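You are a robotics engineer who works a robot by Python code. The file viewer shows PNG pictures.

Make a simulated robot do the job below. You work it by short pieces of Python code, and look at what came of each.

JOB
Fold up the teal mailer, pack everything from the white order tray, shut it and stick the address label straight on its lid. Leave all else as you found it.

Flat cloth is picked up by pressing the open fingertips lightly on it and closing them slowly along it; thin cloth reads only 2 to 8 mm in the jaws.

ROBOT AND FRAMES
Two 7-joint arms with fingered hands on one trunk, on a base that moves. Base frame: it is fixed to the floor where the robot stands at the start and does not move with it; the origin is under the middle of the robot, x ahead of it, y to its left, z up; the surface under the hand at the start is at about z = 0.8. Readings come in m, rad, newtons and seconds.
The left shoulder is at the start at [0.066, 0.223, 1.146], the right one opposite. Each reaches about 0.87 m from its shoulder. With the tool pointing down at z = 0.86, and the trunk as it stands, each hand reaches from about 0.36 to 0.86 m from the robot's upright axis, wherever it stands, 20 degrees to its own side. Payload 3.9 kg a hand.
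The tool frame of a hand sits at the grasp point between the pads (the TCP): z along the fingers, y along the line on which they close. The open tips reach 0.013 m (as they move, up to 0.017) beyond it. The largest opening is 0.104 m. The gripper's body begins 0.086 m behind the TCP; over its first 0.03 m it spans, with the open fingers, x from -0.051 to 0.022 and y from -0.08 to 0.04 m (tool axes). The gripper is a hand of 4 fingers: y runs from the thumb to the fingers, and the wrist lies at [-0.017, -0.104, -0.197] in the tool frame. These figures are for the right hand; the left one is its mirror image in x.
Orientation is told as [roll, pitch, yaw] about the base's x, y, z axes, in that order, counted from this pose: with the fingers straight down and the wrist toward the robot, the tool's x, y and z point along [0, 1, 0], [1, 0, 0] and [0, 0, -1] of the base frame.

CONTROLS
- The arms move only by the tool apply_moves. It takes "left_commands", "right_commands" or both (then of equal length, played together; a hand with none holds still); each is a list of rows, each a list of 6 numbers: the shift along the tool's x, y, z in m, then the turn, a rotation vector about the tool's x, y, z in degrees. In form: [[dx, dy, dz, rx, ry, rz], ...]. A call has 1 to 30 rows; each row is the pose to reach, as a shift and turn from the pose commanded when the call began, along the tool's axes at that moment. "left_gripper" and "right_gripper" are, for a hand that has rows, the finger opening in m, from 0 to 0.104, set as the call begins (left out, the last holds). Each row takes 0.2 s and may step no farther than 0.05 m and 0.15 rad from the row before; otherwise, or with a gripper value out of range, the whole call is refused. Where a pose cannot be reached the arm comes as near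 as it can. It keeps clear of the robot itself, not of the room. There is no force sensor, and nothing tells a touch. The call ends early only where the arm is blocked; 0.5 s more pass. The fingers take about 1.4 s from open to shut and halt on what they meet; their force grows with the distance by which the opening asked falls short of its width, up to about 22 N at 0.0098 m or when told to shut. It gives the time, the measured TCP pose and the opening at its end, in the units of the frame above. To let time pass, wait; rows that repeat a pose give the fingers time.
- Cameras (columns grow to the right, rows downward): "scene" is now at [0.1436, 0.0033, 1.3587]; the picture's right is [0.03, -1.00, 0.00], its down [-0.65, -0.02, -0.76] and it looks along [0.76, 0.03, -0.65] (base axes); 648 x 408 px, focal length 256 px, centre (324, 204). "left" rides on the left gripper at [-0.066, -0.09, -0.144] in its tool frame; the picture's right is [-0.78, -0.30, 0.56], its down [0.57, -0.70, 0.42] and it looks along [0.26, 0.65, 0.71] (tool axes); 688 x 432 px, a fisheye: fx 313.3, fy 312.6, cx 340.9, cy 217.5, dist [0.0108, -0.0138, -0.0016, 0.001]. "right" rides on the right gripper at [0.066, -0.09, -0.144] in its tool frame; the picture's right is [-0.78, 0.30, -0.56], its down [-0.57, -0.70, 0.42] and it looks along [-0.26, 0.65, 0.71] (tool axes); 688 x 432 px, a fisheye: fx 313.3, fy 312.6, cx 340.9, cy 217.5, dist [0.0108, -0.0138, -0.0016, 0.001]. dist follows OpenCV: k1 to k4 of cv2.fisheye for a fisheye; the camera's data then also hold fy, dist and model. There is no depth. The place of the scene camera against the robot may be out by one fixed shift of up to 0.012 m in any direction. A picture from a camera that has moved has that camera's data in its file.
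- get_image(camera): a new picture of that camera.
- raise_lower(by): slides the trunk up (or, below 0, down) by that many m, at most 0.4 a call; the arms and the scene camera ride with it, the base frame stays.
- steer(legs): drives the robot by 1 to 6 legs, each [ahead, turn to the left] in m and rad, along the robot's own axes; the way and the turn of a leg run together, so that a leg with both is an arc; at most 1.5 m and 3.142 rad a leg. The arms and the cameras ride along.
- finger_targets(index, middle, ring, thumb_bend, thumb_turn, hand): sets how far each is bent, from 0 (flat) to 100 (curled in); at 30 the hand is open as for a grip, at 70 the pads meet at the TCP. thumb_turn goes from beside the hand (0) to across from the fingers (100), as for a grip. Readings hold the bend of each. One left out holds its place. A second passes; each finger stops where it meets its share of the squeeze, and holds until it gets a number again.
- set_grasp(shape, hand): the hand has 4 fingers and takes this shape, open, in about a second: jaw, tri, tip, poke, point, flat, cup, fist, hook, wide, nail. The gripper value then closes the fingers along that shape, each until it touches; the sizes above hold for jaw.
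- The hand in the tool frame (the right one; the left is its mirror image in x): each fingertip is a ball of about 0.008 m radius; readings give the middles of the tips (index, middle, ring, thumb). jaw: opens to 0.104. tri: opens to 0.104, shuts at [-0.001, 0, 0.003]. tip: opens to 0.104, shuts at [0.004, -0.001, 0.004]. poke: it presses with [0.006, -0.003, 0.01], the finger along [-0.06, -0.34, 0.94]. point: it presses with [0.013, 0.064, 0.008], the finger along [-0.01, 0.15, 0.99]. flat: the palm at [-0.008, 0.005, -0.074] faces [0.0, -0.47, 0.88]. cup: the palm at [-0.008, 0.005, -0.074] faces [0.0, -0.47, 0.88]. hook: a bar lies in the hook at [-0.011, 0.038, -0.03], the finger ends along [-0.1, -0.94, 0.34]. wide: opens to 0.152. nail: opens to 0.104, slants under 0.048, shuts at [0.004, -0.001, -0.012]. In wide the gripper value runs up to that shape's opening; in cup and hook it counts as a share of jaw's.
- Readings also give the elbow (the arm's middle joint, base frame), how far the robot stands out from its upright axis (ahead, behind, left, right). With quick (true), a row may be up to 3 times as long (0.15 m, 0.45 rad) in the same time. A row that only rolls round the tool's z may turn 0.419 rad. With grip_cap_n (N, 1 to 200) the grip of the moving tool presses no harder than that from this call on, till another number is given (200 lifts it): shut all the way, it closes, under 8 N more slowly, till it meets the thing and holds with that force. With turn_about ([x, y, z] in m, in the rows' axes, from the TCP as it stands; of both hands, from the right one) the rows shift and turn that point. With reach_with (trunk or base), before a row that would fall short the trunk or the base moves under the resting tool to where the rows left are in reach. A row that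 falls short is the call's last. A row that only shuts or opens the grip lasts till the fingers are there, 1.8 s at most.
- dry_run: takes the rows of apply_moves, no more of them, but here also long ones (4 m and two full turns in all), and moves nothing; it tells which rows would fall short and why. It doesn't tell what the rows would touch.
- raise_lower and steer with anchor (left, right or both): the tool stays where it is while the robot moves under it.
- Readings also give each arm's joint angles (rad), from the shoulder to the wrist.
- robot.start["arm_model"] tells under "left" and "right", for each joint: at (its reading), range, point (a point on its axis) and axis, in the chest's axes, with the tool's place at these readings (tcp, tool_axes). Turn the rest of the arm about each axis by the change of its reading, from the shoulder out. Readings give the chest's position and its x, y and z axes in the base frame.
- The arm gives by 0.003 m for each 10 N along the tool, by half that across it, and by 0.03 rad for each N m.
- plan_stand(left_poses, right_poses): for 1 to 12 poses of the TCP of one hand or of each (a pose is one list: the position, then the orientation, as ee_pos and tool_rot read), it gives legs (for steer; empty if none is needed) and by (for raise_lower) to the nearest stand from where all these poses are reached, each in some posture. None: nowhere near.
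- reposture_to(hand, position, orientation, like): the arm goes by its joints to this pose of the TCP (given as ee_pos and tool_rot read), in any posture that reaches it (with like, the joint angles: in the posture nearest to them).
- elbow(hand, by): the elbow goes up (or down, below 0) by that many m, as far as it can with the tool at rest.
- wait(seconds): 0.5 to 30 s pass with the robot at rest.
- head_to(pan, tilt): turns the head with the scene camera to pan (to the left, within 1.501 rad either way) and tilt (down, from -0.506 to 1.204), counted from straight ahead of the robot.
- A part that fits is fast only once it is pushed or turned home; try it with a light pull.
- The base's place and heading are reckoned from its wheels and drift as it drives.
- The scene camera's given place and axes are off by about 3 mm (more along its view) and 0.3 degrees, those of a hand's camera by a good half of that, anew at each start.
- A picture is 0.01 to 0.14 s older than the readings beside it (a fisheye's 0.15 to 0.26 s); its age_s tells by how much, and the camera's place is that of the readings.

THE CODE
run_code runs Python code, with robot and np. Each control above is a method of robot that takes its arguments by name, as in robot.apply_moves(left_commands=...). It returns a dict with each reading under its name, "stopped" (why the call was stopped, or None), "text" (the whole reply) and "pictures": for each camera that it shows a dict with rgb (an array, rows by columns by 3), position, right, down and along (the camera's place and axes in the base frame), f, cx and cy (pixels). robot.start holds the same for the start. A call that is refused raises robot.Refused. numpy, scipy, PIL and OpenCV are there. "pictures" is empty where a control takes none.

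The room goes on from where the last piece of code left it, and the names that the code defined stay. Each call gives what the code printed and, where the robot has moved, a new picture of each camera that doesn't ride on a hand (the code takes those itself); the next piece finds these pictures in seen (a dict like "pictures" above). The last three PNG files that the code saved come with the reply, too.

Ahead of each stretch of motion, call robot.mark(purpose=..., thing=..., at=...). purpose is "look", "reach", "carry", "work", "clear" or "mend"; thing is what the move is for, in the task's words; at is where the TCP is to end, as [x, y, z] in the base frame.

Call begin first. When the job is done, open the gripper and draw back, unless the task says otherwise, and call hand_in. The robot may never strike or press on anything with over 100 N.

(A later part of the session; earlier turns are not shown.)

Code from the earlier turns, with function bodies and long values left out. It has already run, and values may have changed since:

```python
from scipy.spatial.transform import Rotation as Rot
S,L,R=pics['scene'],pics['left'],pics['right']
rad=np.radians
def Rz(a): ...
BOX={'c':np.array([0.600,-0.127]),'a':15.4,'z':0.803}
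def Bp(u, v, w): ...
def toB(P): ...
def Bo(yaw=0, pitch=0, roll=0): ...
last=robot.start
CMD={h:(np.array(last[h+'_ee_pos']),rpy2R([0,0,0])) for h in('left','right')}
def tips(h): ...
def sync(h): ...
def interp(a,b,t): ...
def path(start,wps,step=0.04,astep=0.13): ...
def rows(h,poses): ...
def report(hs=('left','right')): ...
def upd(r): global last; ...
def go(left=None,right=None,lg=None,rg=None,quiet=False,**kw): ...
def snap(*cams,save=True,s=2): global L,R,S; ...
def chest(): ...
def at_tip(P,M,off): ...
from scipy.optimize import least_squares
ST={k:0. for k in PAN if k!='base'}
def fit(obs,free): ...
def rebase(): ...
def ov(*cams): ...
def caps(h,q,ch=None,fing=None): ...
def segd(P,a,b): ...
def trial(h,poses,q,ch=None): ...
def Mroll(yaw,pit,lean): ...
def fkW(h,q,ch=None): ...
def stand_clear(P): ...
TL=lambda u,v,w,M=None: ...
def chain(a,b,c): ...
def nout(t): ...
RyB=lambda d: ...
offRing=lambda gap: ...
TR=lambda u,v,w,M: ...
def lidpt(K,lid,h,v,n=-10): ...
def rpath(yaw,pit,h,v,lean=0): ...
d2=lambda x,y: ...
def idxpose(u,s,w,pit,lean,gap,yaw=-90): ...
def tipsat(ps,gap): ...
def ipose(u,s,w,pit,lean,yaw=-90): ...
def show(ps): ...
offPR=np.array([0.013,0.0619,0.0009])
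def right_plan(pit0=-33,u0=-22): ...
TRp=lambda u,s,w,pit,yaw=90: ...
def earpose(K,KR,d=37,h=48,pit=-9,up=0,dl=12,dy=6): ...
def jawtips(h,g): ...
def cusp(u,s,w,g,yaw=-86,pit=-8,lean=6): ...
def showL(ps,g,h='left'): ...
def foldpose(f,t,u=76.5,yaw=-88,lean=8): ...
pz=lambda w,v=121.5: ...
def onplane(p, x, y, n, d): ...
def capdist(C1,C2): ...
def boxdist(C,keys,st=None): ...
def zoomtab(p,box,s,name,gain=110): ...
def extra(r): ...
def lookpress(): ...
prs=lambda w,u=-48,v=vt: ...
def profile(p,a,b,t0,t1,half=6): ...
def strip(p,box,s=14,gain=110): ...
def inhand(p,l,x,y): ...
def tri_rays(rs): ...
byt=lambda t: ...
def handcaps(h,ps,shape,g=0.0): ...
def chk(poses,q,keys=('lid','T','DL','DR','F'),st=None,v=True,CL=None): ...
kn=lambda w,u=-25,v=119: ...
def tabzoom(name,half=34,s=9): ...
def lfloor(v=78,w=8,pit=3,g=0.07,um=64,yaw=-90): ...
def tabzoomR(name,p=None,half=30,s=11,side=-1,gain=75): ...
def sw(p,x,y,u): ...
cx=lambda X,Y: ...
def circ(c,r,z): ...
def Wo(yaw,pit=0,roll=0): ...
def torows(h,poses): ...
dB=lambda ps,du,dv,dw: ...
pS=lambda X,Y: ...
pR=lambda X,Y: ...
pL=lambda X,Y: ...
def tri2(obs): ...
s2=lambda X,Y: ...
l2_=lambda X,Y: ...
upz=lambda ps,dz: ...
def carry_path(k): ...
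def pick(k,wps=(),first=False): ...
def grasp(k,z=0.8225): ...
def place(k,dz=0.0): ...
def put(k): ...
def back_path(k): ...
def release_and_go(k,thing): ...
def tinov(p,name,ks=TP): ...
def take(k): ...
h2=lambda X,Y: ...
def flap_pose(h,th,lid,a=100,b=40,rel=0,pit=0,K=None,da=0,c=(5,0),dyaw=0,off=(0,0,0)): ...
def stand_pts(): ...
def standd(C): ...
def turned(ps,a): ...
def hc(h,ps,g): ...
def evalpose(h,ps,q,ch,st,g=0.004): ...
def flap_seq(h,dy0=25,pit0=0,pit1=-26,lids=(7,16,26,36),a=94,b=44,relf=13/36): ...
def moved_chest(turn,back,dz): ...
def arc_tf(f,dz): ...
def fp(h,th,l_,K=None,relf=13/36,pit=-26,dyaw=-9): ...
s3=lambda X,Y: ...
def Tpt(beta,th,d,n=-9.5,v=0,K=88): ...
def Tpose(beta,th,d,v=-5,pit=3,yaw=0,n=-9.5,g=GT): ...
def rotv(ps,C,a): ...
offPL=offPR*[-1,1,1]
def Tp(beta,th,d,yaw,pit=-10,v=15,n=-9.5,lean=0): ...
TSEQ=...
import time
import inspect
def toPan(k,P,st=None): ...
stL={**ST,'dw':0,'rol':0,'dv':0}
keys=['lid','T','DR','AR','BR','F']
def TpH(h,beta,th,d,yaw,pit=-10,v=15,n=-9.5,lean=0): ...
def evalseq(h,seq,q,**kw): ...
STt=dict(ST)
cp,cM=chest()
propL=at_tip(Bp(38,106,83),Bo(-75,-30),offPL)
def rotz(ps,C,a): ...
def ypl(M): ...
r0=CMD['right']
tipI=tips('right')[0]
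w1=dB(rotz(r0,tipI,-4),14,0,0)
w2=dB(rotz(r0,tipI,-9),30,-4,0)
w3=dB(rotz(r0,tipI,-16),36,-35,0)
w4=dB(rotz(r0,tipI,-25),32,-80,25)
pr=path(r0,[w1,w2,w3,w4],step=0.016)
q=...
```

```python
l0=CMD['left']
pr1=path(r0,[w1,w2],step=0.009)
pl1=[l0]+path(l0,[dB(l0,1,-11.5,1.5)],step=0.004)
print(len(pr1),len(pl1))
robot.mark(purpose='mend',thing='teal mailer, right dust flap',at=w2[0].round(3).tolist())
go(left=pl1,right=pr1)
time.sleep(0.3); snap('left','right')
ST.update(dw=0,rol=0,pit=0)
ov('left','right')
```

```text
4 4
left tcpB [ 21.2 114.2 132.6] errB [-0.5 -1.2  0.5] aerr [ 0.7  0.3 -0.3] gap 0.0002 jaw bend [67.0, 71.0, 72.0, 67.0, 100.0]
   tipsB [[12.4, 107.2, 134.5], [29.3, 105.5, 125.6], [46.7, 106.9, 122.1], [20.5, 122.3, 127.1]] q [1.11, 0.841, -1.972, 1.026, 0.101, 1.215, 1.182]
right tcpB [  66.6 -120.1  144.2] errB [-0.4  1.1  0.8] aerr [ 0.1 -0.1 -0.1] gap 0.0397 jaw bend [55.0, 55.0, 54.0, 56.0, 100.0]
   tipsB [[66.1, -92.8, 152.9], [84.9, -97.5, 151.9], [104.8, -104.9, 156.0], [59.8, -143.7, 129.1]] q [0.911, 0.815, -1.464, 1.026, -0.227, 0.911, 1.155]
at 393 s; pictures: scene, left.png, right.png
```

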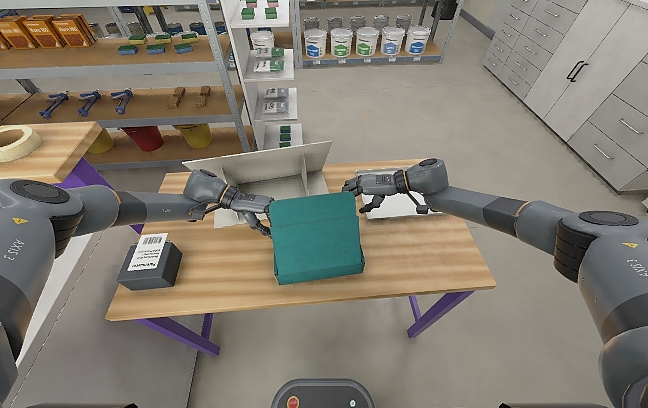

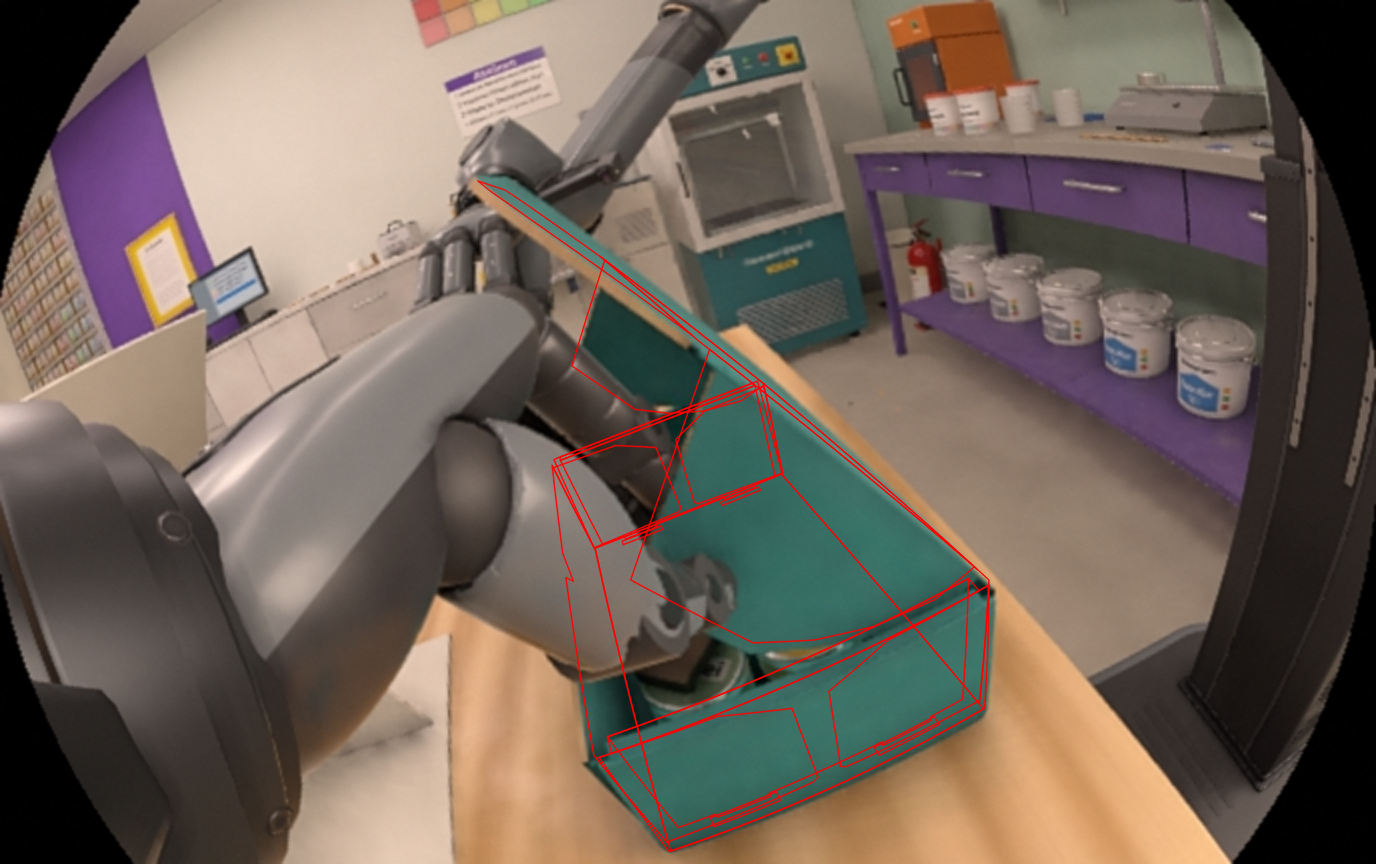

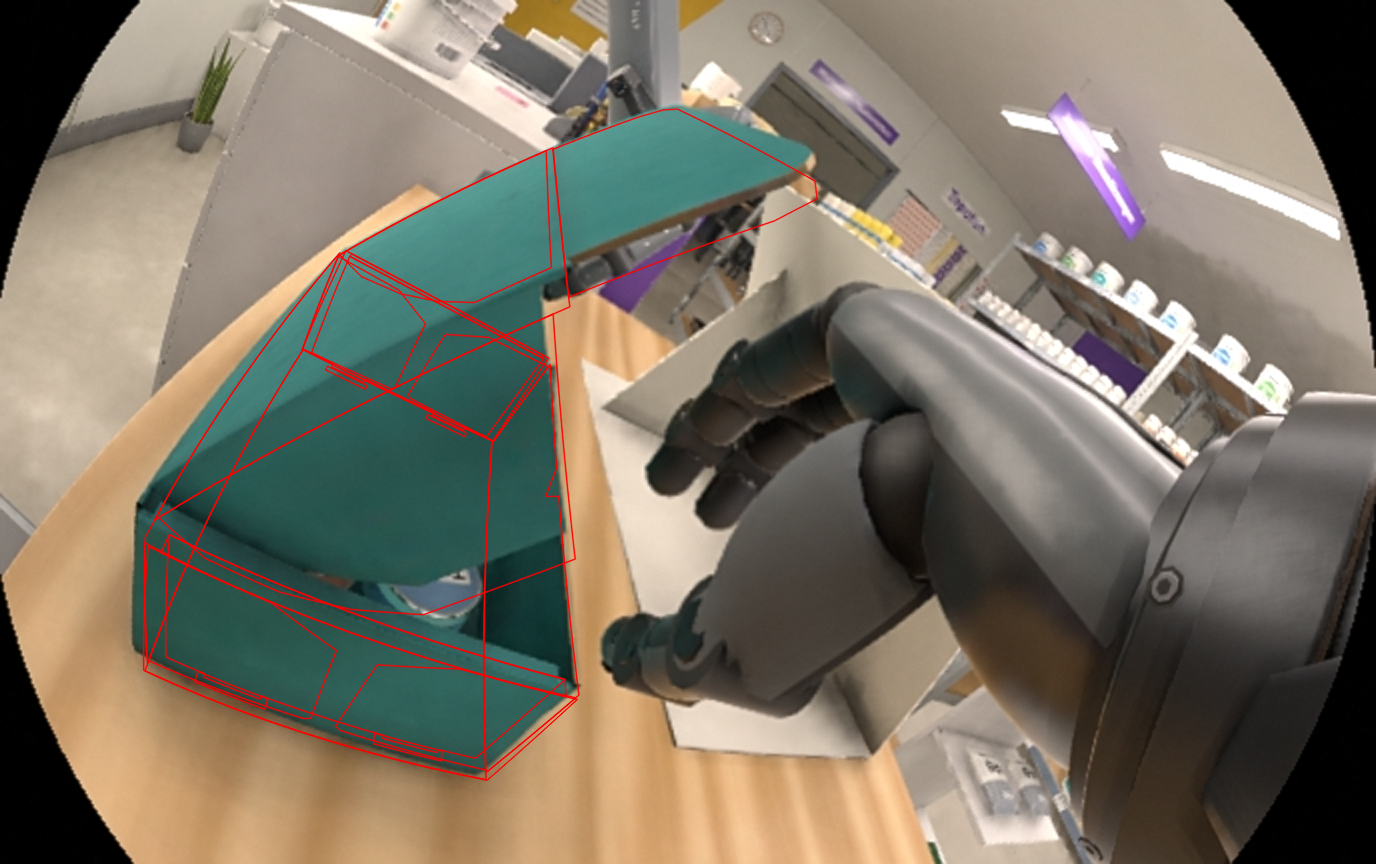

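```python
obs=[(R,(134,650),'base',(-73.4,-124.5)),(R,(487,771),'base',(73.4,-124.5)),(R,(138,503),'K',(-148.5,-121)),(R,(567,258),'lid',(-290,-113.5)),
(R,(552,150),'lid',(-290,113.5)),(R,(341,253),'K',(-148.5,117)),(R,(564,533),'DR',(-261,-179)),
(L,(670,852),'base',(73.4,124.5)),(L,(986,714),'base',(-73.4,124.5)),(L,(993,590),'K',(-148.5,121)),(L,(692,345),'lid',(-290,113.5))]
fit(obs,['du','dv','da','K','lid','DR','dw','pit','rol'])
ov('left','right','scene')
```

```text
{'du': -2.2, 'dv': 1.2, 'da': -1.6, 'K': 88.0, 'lid': 35.4, 'DR': 81.9, 'dw': 3.9, 'pit': -0.3, 'rol': -1.6} res [0.8 3.2 0.6 1.4 1.7 0.5 3.3 1.8 0.8 0.6 3.4]
at 393 s; pictures: left.png, right.png, scene.png
```

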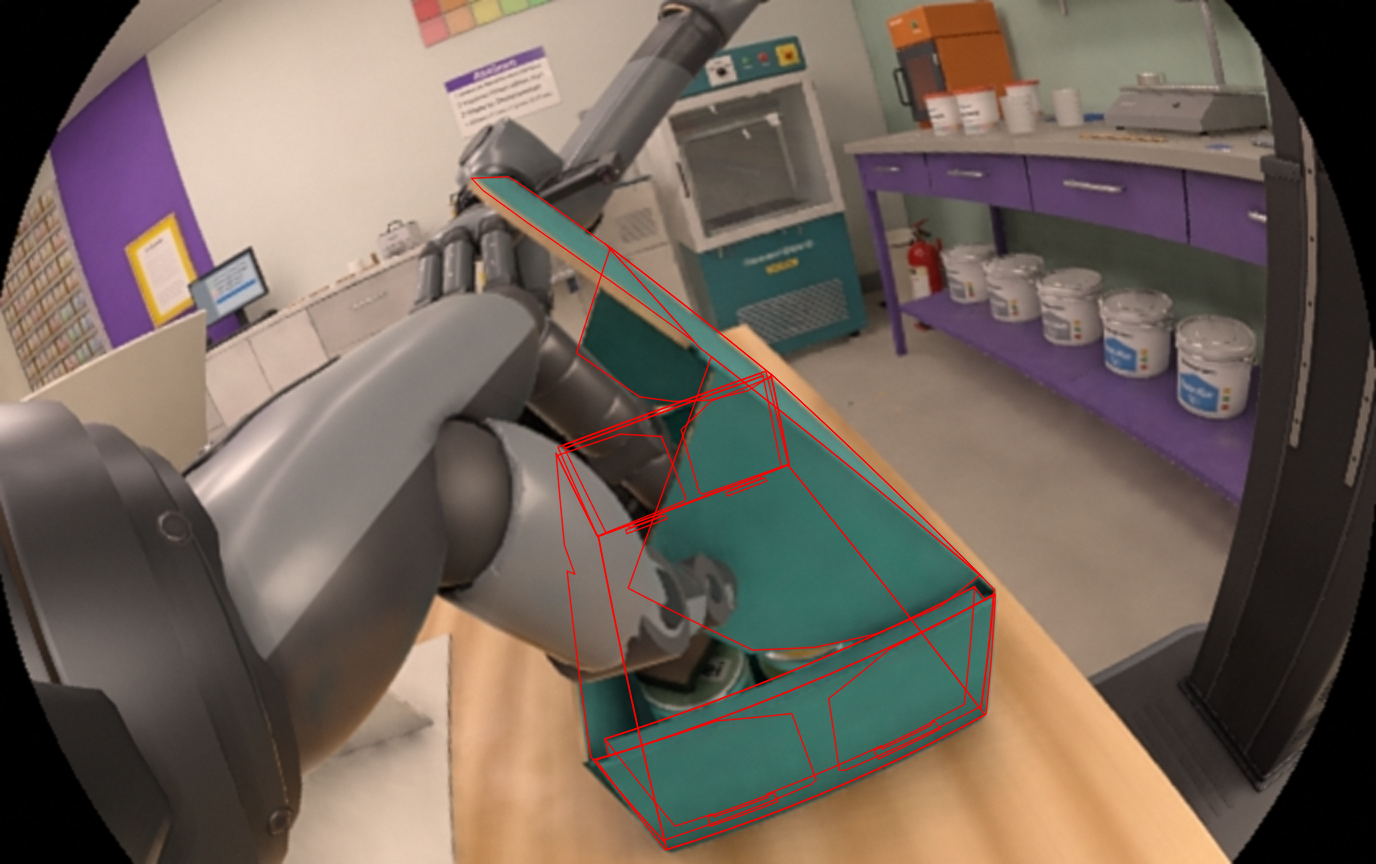

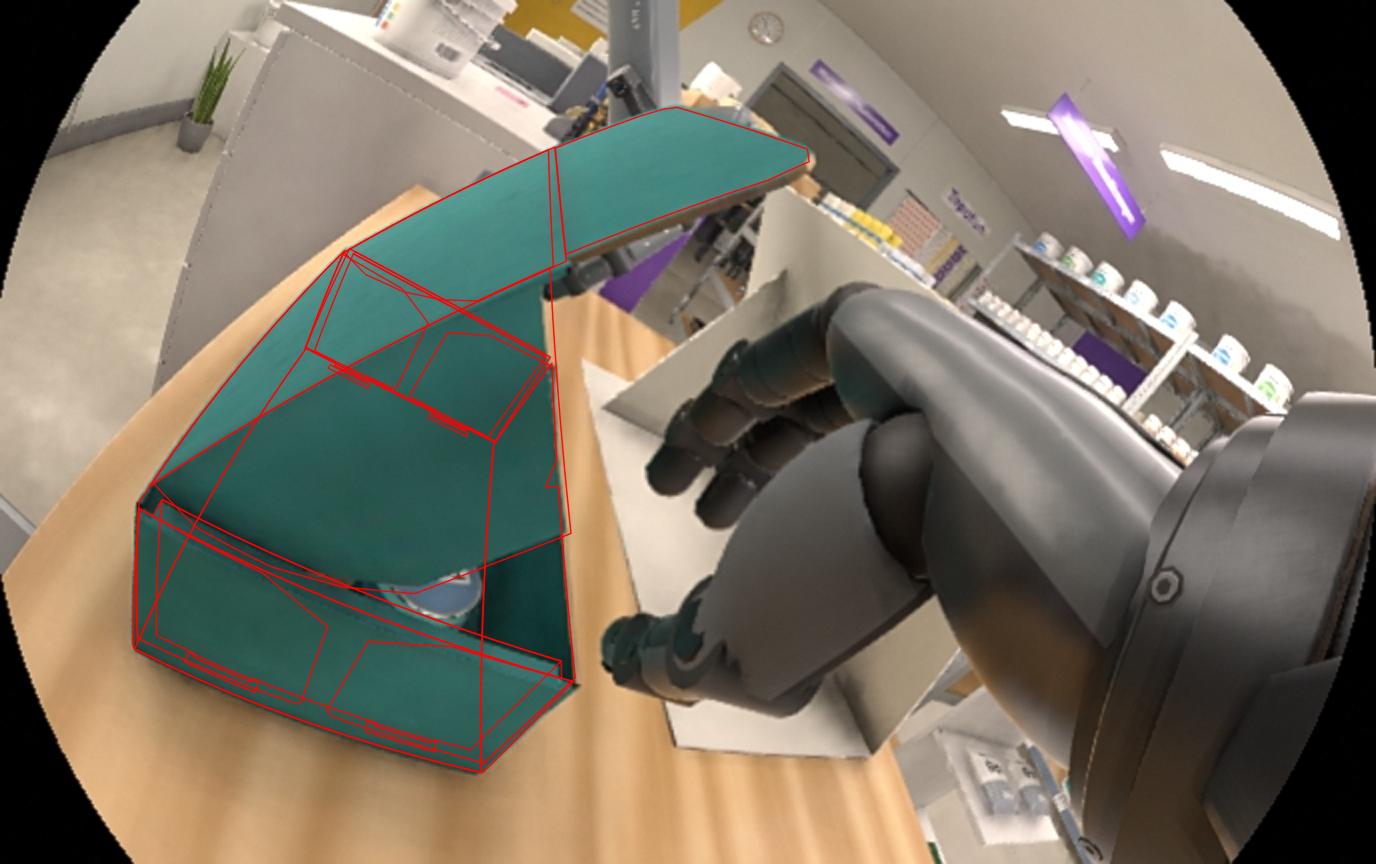

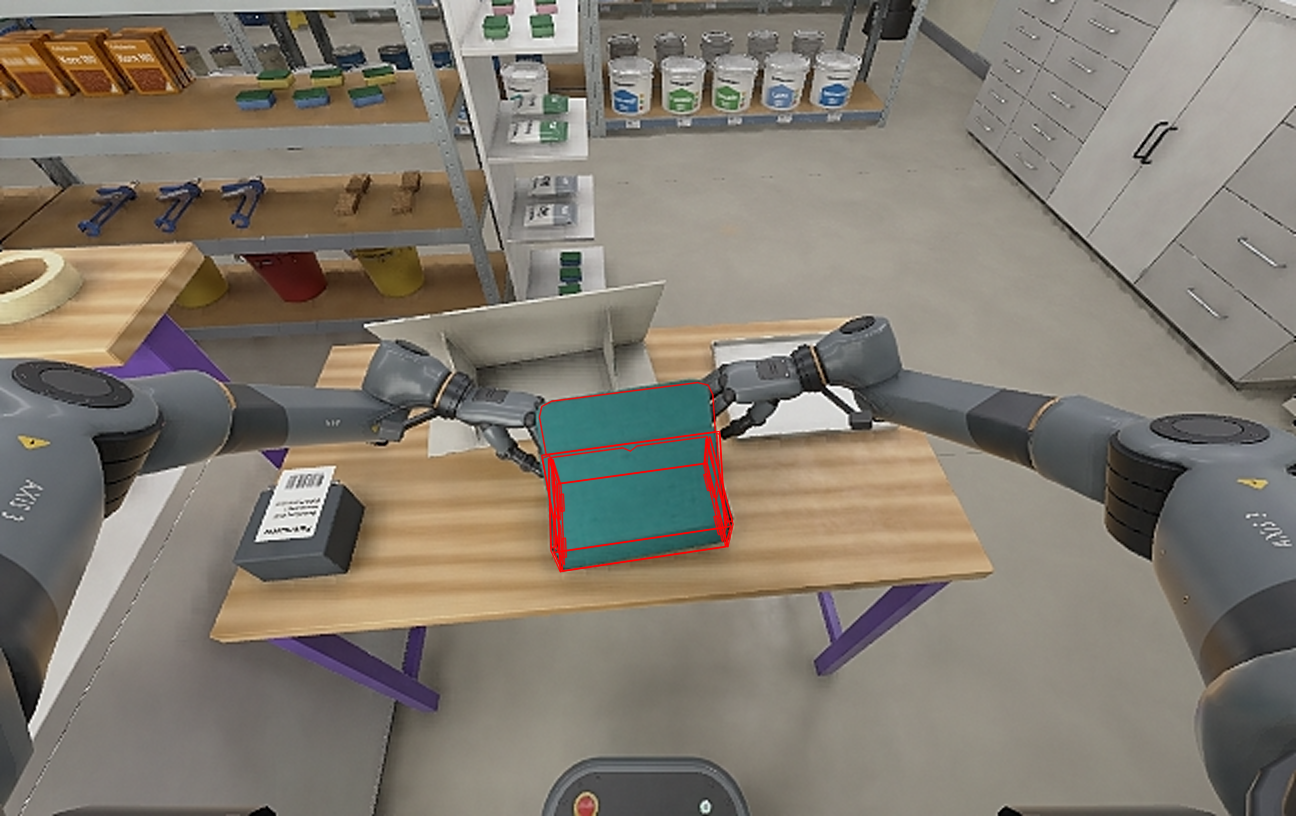

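```python
rebase(); ST.update(dw=0,rol=0,pit=0)
cp,cM=chest(); ch2=(cp-[0,0,0.11],cM)
disp=[np.array([x,y,z]) for x,y in [(0.475,0.23),(0.53,0.24),(0.595,0.25),(0.617,0.266),(0.609,0.342),(0.465,0.28),(0.455,0.34),(0.53,0.29)] for z in (0.81,0.845,0.88)]
dispB=np.array([toB(p) for p in disp])
def dispd(C): return min((round(float(segd(dispB,a,b).min()-r)),n) for n,(a,b,r) in C.items())
def tabled(C): return min((round(float(min(a[2],b[2])-r+2)),n) for n,(a,b,r) in C.items())
ql=np.array(last['left_joint angles'])
for yaw in(-80,-90,-100):
  for pit in(-30,-40,-48):
    ps=at_tip(Bp(48,103,86),Bo(yaw,pit),offPL)
    o,q=trial('left',path(CMD['left'],[ps]),ql,ch2); C={**handcaps('left',ps,'point'),**caps('left',q,ch2)}
    f=(ps[1]@np.array([0,0.15,0.99]))@Rz(BOX['a']); b=np.array([np.cos(rad(44)),0,-np.sin(rad(44))])
    print(yaw,pit,'slip',round(np.degrees(np.arctan2(f@b,abs(f[1])))),o[-1].round(2),standd(C),dispd(C),tabled(C),q.round(2))
```

```text
{'c': array([ 0.62216619, -0.18389469]), 'a': 14.462314375917781, 'z': 0.8035}
-80 -30 slip 45 [13.11  0.    0.89  1.59] (124, 'dR') (64, 'hub') (69, 't1') [ 0.91  1.27 -1.68  1.59  0.27  0.68  0.75]
-80 -40 slip 37 [7.43 0.   0.95 1.48] (117, 'palmR') (37, 'wrist') (52, 't1') [ 0.8   1.19 -1.62  1.48  0.4   0.84  0.6 ]
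-80 -48 slip 31 [5.05 0.   0.97 1.37] (111, 'palmR') (12, 'wrist') (28, 'hub') [ 0.74  1.1  -1.59  1.37  0.47  0.99  0.53]
-90 -30 slip 41 [7.2  0.   0.79 1.37] (98, 'wrist') (54, 'hub') (69, 't1') [ 1.01  1.16 -1.77  1.37  0.17  0.91  0.82]
-90 -40 slip 31 [0.51 0.   0.85 1.25] (92, 'wrist') (30, 'hub') (52, 't1') [ 0.9   1.07 -1.72  1.25  0.29  1.07  0.7 ]
-90 -48 slip 25 [-4.72  0.    0.79  1.11] (84, 'wrist') (5, 'wrist') (22, 'hub') [ 0.84  0.98 -1.69  1.11  0.37  1.22  0.65]
-100 -30 slip 37 [-5.27  0.    0.73  1.13] (55, 'wrist') (47, 'hub') (69, 't1') [ 1.07  1.02 -1.84  1.13  0.11  1.14  0.84]
-100 -40 slip 26 [-12.56   0.     0.69   0.97] (59, 'wrist') (25, 'hub') (52, 't1') [ 0.97  0.91 -1.8   0.97  0.23  1.31  0.76]
-100 -48 slip 19 [-17.88   0.     0.53   0.78] (52, 'wrist') (24, 'fore') (18, 'hub') [ 0.91  0.79 -1.78  0.78  0.31  1.48  0.72]
at 393 s; pictures: none, as the robot has not moved
```

```python
ST['T']=1.0
guard=Tp(33.6,1,58,55,n=-13); pre=upz(Tp(33.6,1,58,55,n=-36),0.11)
r1=CMD['right']
w3=dB(rotz(r0,tipI,-16),36,-38,4)
w4=dB(rotz(r0,tipI,-24),28,-72,50)
w5=(Bp(20,-150,290),interp(w4,pre,0.6)[1])
pr=path(r1,[(*w3,0.02),w4,w5,pre],step=0.04)
q=np.array(last['right_joint angles'])
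for ps in pr:
    o,q=trial('right',[ps],q); C=hc('right',ps,0.04); C2=caps('right',q)
    print(toB(ps[0]).round(),boxdist(C,keys),boxdist(C2,keys),o.round(2)[0])
print(robot.dry_run(right_commands=rows('right',pr))['text'][:400])
for ps in [upz(pre,-0.11),guard]:
    o,q=trial('right',[ps],q,ch2); C=handcaps('right',ps,'point'); print(boxdist(C,keys),boxdist(caps('right',q,ch2),keys),o.round(2),q.round(2))
```

```text
[  74. -138.  145.] (33, 'dI', 'DR') (36, 'palmI', 'T') [12.57  0.    1.02  1.06]
[  76. -155.  147.] (35, 'dI', 'DR') (50, 'palmI', 'T') [15.44  0.    1.06  1.09]
[  70. -172.  170.] (48, 'pI', 'T') (63, 'palmI', 'T') [21.85  0.    1.18  1.24]
[  64. -189.  193.] (58, 'dI', 'T') (82, 'palmI', 'T') [27.6   0.    1.15  1.36]
[  49. -176.  226.] (38, 'dI', 'T') (81, 'palmI', 'T') [39.34  0.    0.97  1.54]
[  35. -163.  258.] (29, 'dI', 'T') (94, 'palmI', 'T') [51.28  0.    0.83  1.69]
[  20. -150.  290.] (46, 'dI', 'T') (117, 'palmI', 'T') [63.48  0.    0.71  1.8 ]
[  10. -123.  308.] (56, 'dM', 'T') (127, 'palmR', 'T') [73.98  0.    0.64  1.87]
[  1. -96. 326.] (71, 'dR', 'T') (138, 'palmR', 'T') [82.51  0.    0.58  1.93]
[ -9. -69. 343.] (89, 'dR', 'T') (155, 'palmR', 'T') [90.32  0.    0.54  1.97]
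[-19. -43. 361.] (107, 'dR', 'T') (174, 'palmR', 'T') [96.7   0.    0.43  2.  ]
every row is in reach
right fingertips at the last pose, as now bent (base frame): [[0.615, -0.201, 1.166], [0.634, -0.207, 1.166], [0.653, -0.215, 1.17], [0.604, -0.256, 1.157]]
(26, 'dI', 'T') (66, 'palmR', 'T') [[96.7   0.    0.43  2.  ]] [ 1.81  1.31 -1.95  2.   -0.89  0.33  2.57]
(3, 'dI', 'T') (50, 'palmR', 'T') [[95.13  0.    0.48  1.93]] [ 1.75  1.26 -1.92  1.93 -0.86  0.33  2.52]
at 393 s; pictures: scene
```

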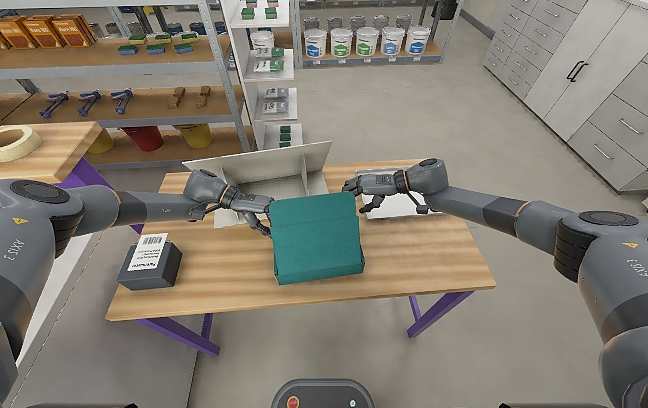

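```python
l0=CMD['left']
pl1=[l0,dB(l0,0,-2,0),dB(l0,0,-4,0)]
robot.mark(purpose='reach',thing='teal mailer, tuck flap',at=upz(pre,-0.11)[0].round(3).tolist())
r=go(left=pl1,right=pr)
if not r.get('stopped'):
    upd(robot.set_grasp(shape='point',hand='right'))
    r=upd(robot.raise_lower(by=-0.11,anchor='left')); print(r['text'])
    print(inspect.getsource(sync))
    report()
time.sleep(0.3); snap('scene','left','right'); ov('left','right','scene')
```

```text
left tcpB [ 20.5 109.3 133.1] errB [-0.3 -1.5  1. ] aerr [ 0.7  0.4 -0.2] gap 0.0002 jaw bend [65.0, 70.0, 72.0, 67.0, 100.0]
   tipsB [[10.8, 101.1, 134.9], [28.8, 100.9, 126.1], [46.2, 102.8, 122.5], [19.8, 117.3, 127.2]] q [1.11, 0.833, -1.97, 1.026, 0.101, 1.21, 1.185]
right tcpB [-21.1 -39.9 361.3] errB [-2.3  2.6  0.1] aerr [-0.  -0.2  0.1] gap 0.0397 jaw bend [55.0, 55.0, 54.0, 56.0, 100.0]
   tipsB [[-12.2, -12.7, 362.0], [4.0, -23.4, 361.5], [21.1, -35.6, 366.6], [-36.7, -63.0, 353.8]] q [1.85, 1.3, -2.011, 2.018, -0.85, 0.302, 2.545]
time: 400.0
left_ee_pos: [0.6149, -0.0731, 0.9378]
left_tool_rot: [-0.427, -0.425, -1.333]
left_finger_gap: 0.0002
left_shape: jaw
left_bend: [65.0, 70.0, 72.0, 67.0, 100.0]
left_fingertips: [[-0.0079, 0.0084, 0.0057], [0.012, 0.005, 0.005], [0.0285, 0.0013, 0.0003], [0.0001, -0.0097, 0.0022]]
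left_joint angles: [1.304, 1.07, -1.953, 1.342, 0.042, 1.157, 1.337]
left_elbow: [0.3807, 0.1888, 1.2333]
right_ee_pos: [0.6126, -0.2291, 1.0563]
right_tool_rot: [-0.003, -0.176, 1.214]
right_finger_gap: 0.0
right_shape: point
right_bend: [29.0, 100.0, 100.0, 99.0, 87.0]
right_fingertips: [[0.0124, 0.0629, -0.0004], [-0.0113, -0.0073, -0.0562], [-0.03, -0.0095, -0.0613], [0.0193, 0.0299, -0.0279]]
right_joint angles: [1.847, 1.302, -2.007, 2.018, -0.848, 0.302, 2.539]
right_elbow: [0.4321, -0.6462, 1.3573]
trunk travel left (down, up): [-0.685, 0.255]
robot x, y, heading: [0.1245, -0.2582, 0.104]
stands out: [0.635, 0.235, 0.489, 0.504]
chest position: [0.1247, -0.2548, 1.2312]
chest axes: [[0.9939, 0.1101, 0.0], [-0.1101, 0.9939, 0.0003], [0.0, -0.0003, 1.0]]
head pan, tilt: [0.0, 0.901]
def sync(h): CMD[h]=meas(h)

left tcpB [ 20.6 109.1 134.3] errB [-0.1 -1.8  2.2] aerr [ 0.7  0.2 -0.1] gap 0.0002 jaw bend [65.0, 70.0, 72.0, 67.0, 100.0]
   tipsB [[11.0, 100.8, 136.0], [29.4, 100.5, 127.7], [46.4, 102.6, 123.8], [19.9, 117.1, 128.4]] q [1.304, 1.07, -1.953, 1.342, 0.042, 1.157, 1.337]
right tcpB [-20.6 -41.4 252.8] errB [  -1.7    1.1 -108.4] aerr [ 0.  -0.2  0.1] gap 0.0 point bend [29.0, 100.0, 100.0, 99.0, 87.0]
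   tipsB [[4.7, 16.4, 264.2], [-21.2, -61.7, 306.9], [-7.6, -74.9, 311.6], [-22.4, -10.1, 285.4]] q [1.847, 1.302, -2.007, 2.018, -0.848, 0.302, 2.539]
at 400 s; pictures: scene, left.png, right.png, scene.png
```

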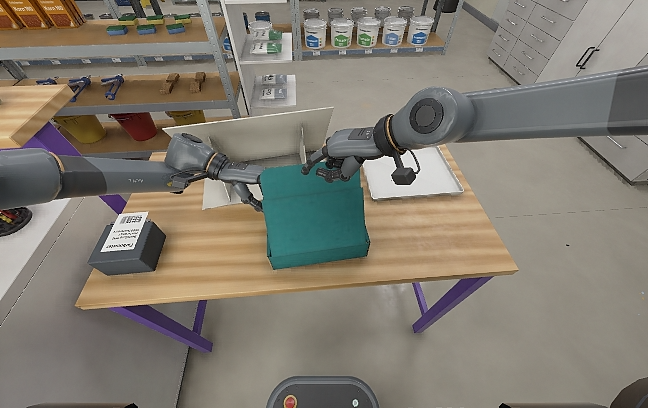

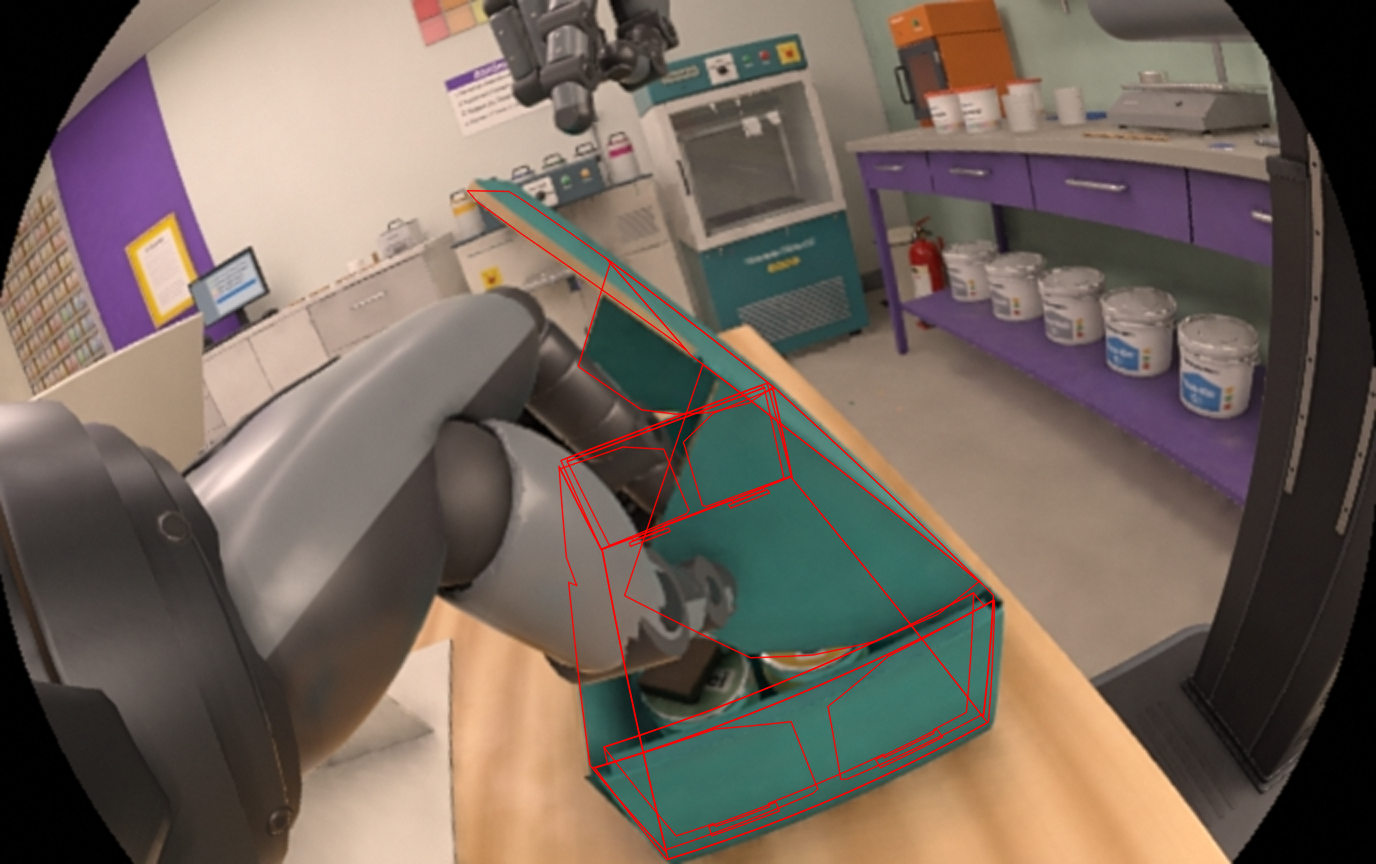

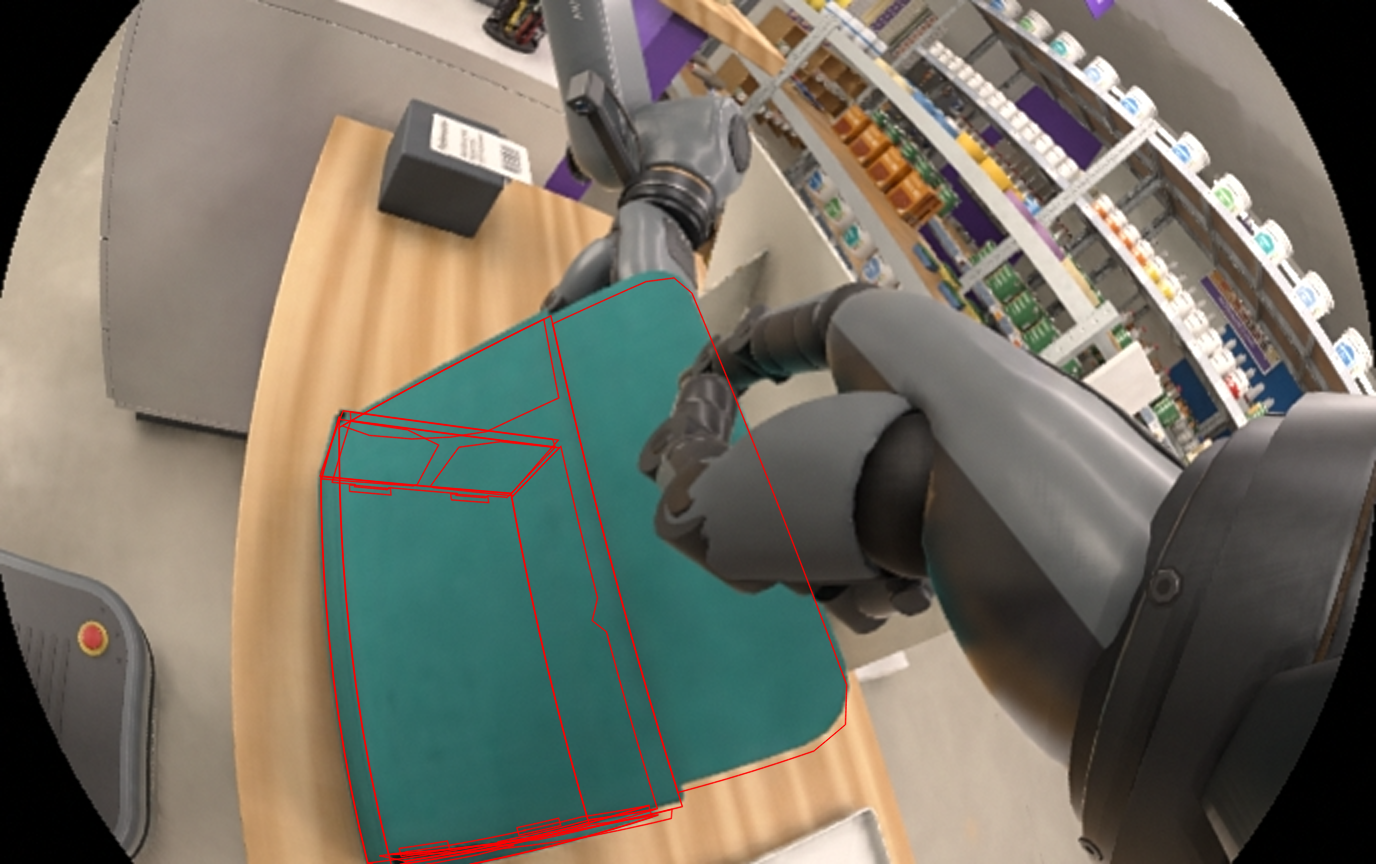

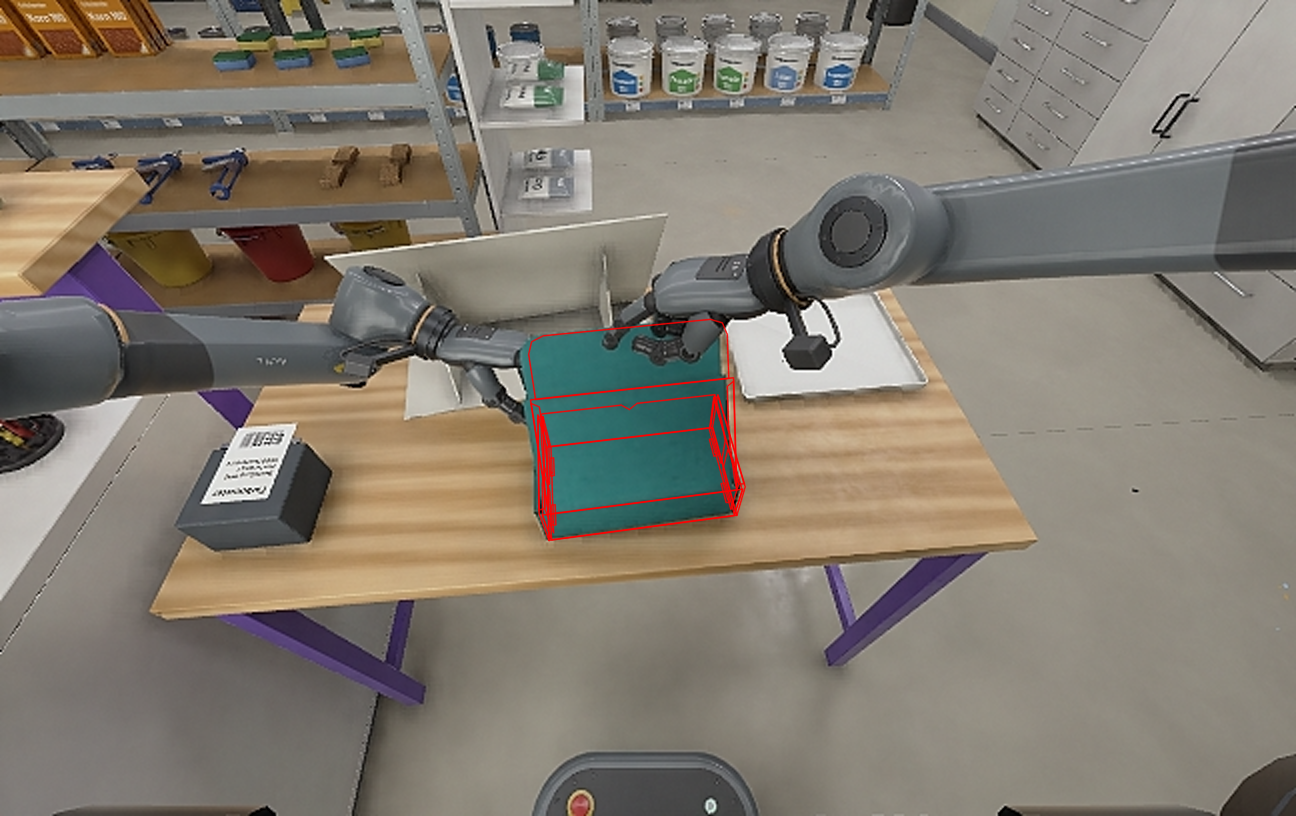

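```python
sync('right'); sync('left')
l0=CMD['left']; ql=np.array(last['left_joint angles'])
wristL=l0[0]+l0[1]@np.array([0.017,-0.104,-0.197]); tipL=tips('left')[0]
stD={**ST,'DL':83}
keysL=['lid','T','DL','AL','BL','F']
def ev(h,poses,q,shape,g,keys,st):
    for ps in poses:
        o,q=trial(h,[ps],q); C=handcaps(h,ps,shape,g); C2=caps(h,q)
        print(toB(ps[0]).round(),boxdist(C,keys,st),boxdist(C2,keys,st),standd({**C,**C2}),dispd({**C,**C2}),o.round(2)[0])
    return q
a1=rotz(dB(rotv(l0,wristL,-12),0,0,2),tipL,4)
a2=dB(rotz(rotv(l0,wristL,-22.5),tipL,9),6,0,8)
a3=dB(rotz(rotv(l0,wristL,-22.5),tipL,12),12,45,10)
a4=(Bp(58,235,140),Bo(-88,-22))
print(ypl(a2[1]),ypl(a3[1]))
pl=path(l0,[(*a1,0.016),(*a2,0.02),(*a3,0.024),a4],step=0.04)
ev('left',[l0]+pl,ql,'jaw',0.04,keysL,stD)
```

```text
[-91.6 -22.1   0.1] [-88.6 -22.1   0.1]
[ 21. 109. 134.] (6, 't2', 'DL') (9, 'palmI', 'T') (30, 'wrist') (137, 'hub') [6.83 0.   0.61 1.34]
[ 33. 110. 126.] (7, 't2', 'DL') (16, 'palmI', 'T') (37, 'wrist') (136, 'hub') [8.73 0.   0.64 1.38]
[ 46. 112. 118.] (17, 't2', 'DL') (23, 'palmI', 'T') (45, 'wrist') (134, 'hub') [9.78 0.   0.66 1.41]
[ 61. 115. 116.] (22, 't2', 'AL') (30, 'palmI', 'T') (51, 'wrist') (135, 'hub') [11.92  0.    0.69  1.44]
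[ 76. 119. 113.] (22, 't2', 'AL') (38, 'palmI', 'T') (57, 'wrist') (135, 'hub') [16.59  0.    0.72  1.47]
[ 77. 135. 114.] (21, 'dI', 'DL') (46, 'palmI', 'DL') (58, 'wrist') (126, 'hub') [15.62  0.    0.72  1.47]
[ 79. 151. 114.] (20, 'dI', 'DL') (55, 'palmI', 'DL') (58, 'wrist') (119, 'hub') [14.58  0.    0.72  1.47]
[ 81. 167. 115.] (27, 'dI', 'DL') (66, 'palmI', 'DL') (60, 'wrist') (113, 'hub') [13.49  0.    0.72  1.47]
[ 69. 201. 127.] (47, 'dI', 'DL') (88, 'palmI', 'T') (71, 'wrist') (117, 'hub') [10.53  0.    0.71  1.52]
[ 58. 235. 140.] (79, 'dI', 'DL') (117, 'palmI', 'T') (84, 'wrist') (125, 'hub') [6.94 0.   0.7  1.55]
at 400 s; pictures: none, as the robot has not moved
```

```python
a4=(Bp(52,255,95),Bo(-88,-20))
pl_a=path(l0,[(*a1,0.016),(*a2,0.02)]); pl_b=path(a2,[(*a3,0.024),a4],step=0.04)
ev('left',pl_b[-3:],ql,'jaw',0.04,keysL,stD)
print(robot.dry_run(left_commands=rows('left',pl_a+pl_b))['text'][:100])
guard=Tp(33.8,1,58,55,n=-11)
robot.mark(purpose='reach',thing='teal mailer, tuck flap',at=guard[0].round(3).tolist())
go(right=path(CMD['right'],[guard],step=0.013))
robot.mark(purpose='clear',thing='teal mailer, left dust flap',at=a2[0].round(3).tolist())
go(left=[l0,l0]+pl_a,lg=0.04)
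time.sleep(0.3); snap('scene','left','right'); ov('left','right','scene')
```

```text
[ 71. 196. 108.] (43, 'dI', 'DL') (80, 'palmI', 'DL') (71, 'wrist') (103, 'hub') [11.22  0.    0.69  1.49]
[ 62. 226. 102.] (68, 'dI', 'DL') (100, 'palmI', 'DL') (85, 'wrist') (94, 'hub') [8.94 0.   0.68 1.49]
[ 52. 255.  95.] (95, 'pI', 'DL') (124, 'palmI', 'DL') (101, 'wrist') (89, 'hub') [6.62 0.   0.67 1.48]
every row is in reach
left fingertips at the last pose, as now bent (base frame): [[0.604, 0.065, 0.
right tcpB [  0.3 -42.9 235.1] errB [-2.  -0.4 -1.6] aerr [ 0.  -0.2  0.1] gap 0.0 point bend [29.0, 100.0, 100.0, 99.0, 87.0]
   tipsB [[25.5, 14.9, 246.5], [-0.3, -63.3, 289.2], [13.3, -76.5, 293.9], [-1.5, -11.7, 267.7]] q [1.761, 1.248, -1.962, 1.932, -0.808, 0.302, 2.468]
left tcpB [ 74.6 117.7 112. ] errB [-1.2 -0.8 -0.9] aerr [-0.6  0.  -0. ] gap 0.04 jaw bend [54.0, 55.0, 54.0, 54.0, 100.0]
   tipsB [[64.6, 90.1, 120.1], [85.2, 90.1, 118.9], [106.1, 91.2, 122.0], [75.3, 143.5, 98.2]] q [1.216, 1.176, -1.827, 1.466, 0.023, 0.794, 1.07]
at 405 s; pictures: scene, left.png, right.png, scene.png
```

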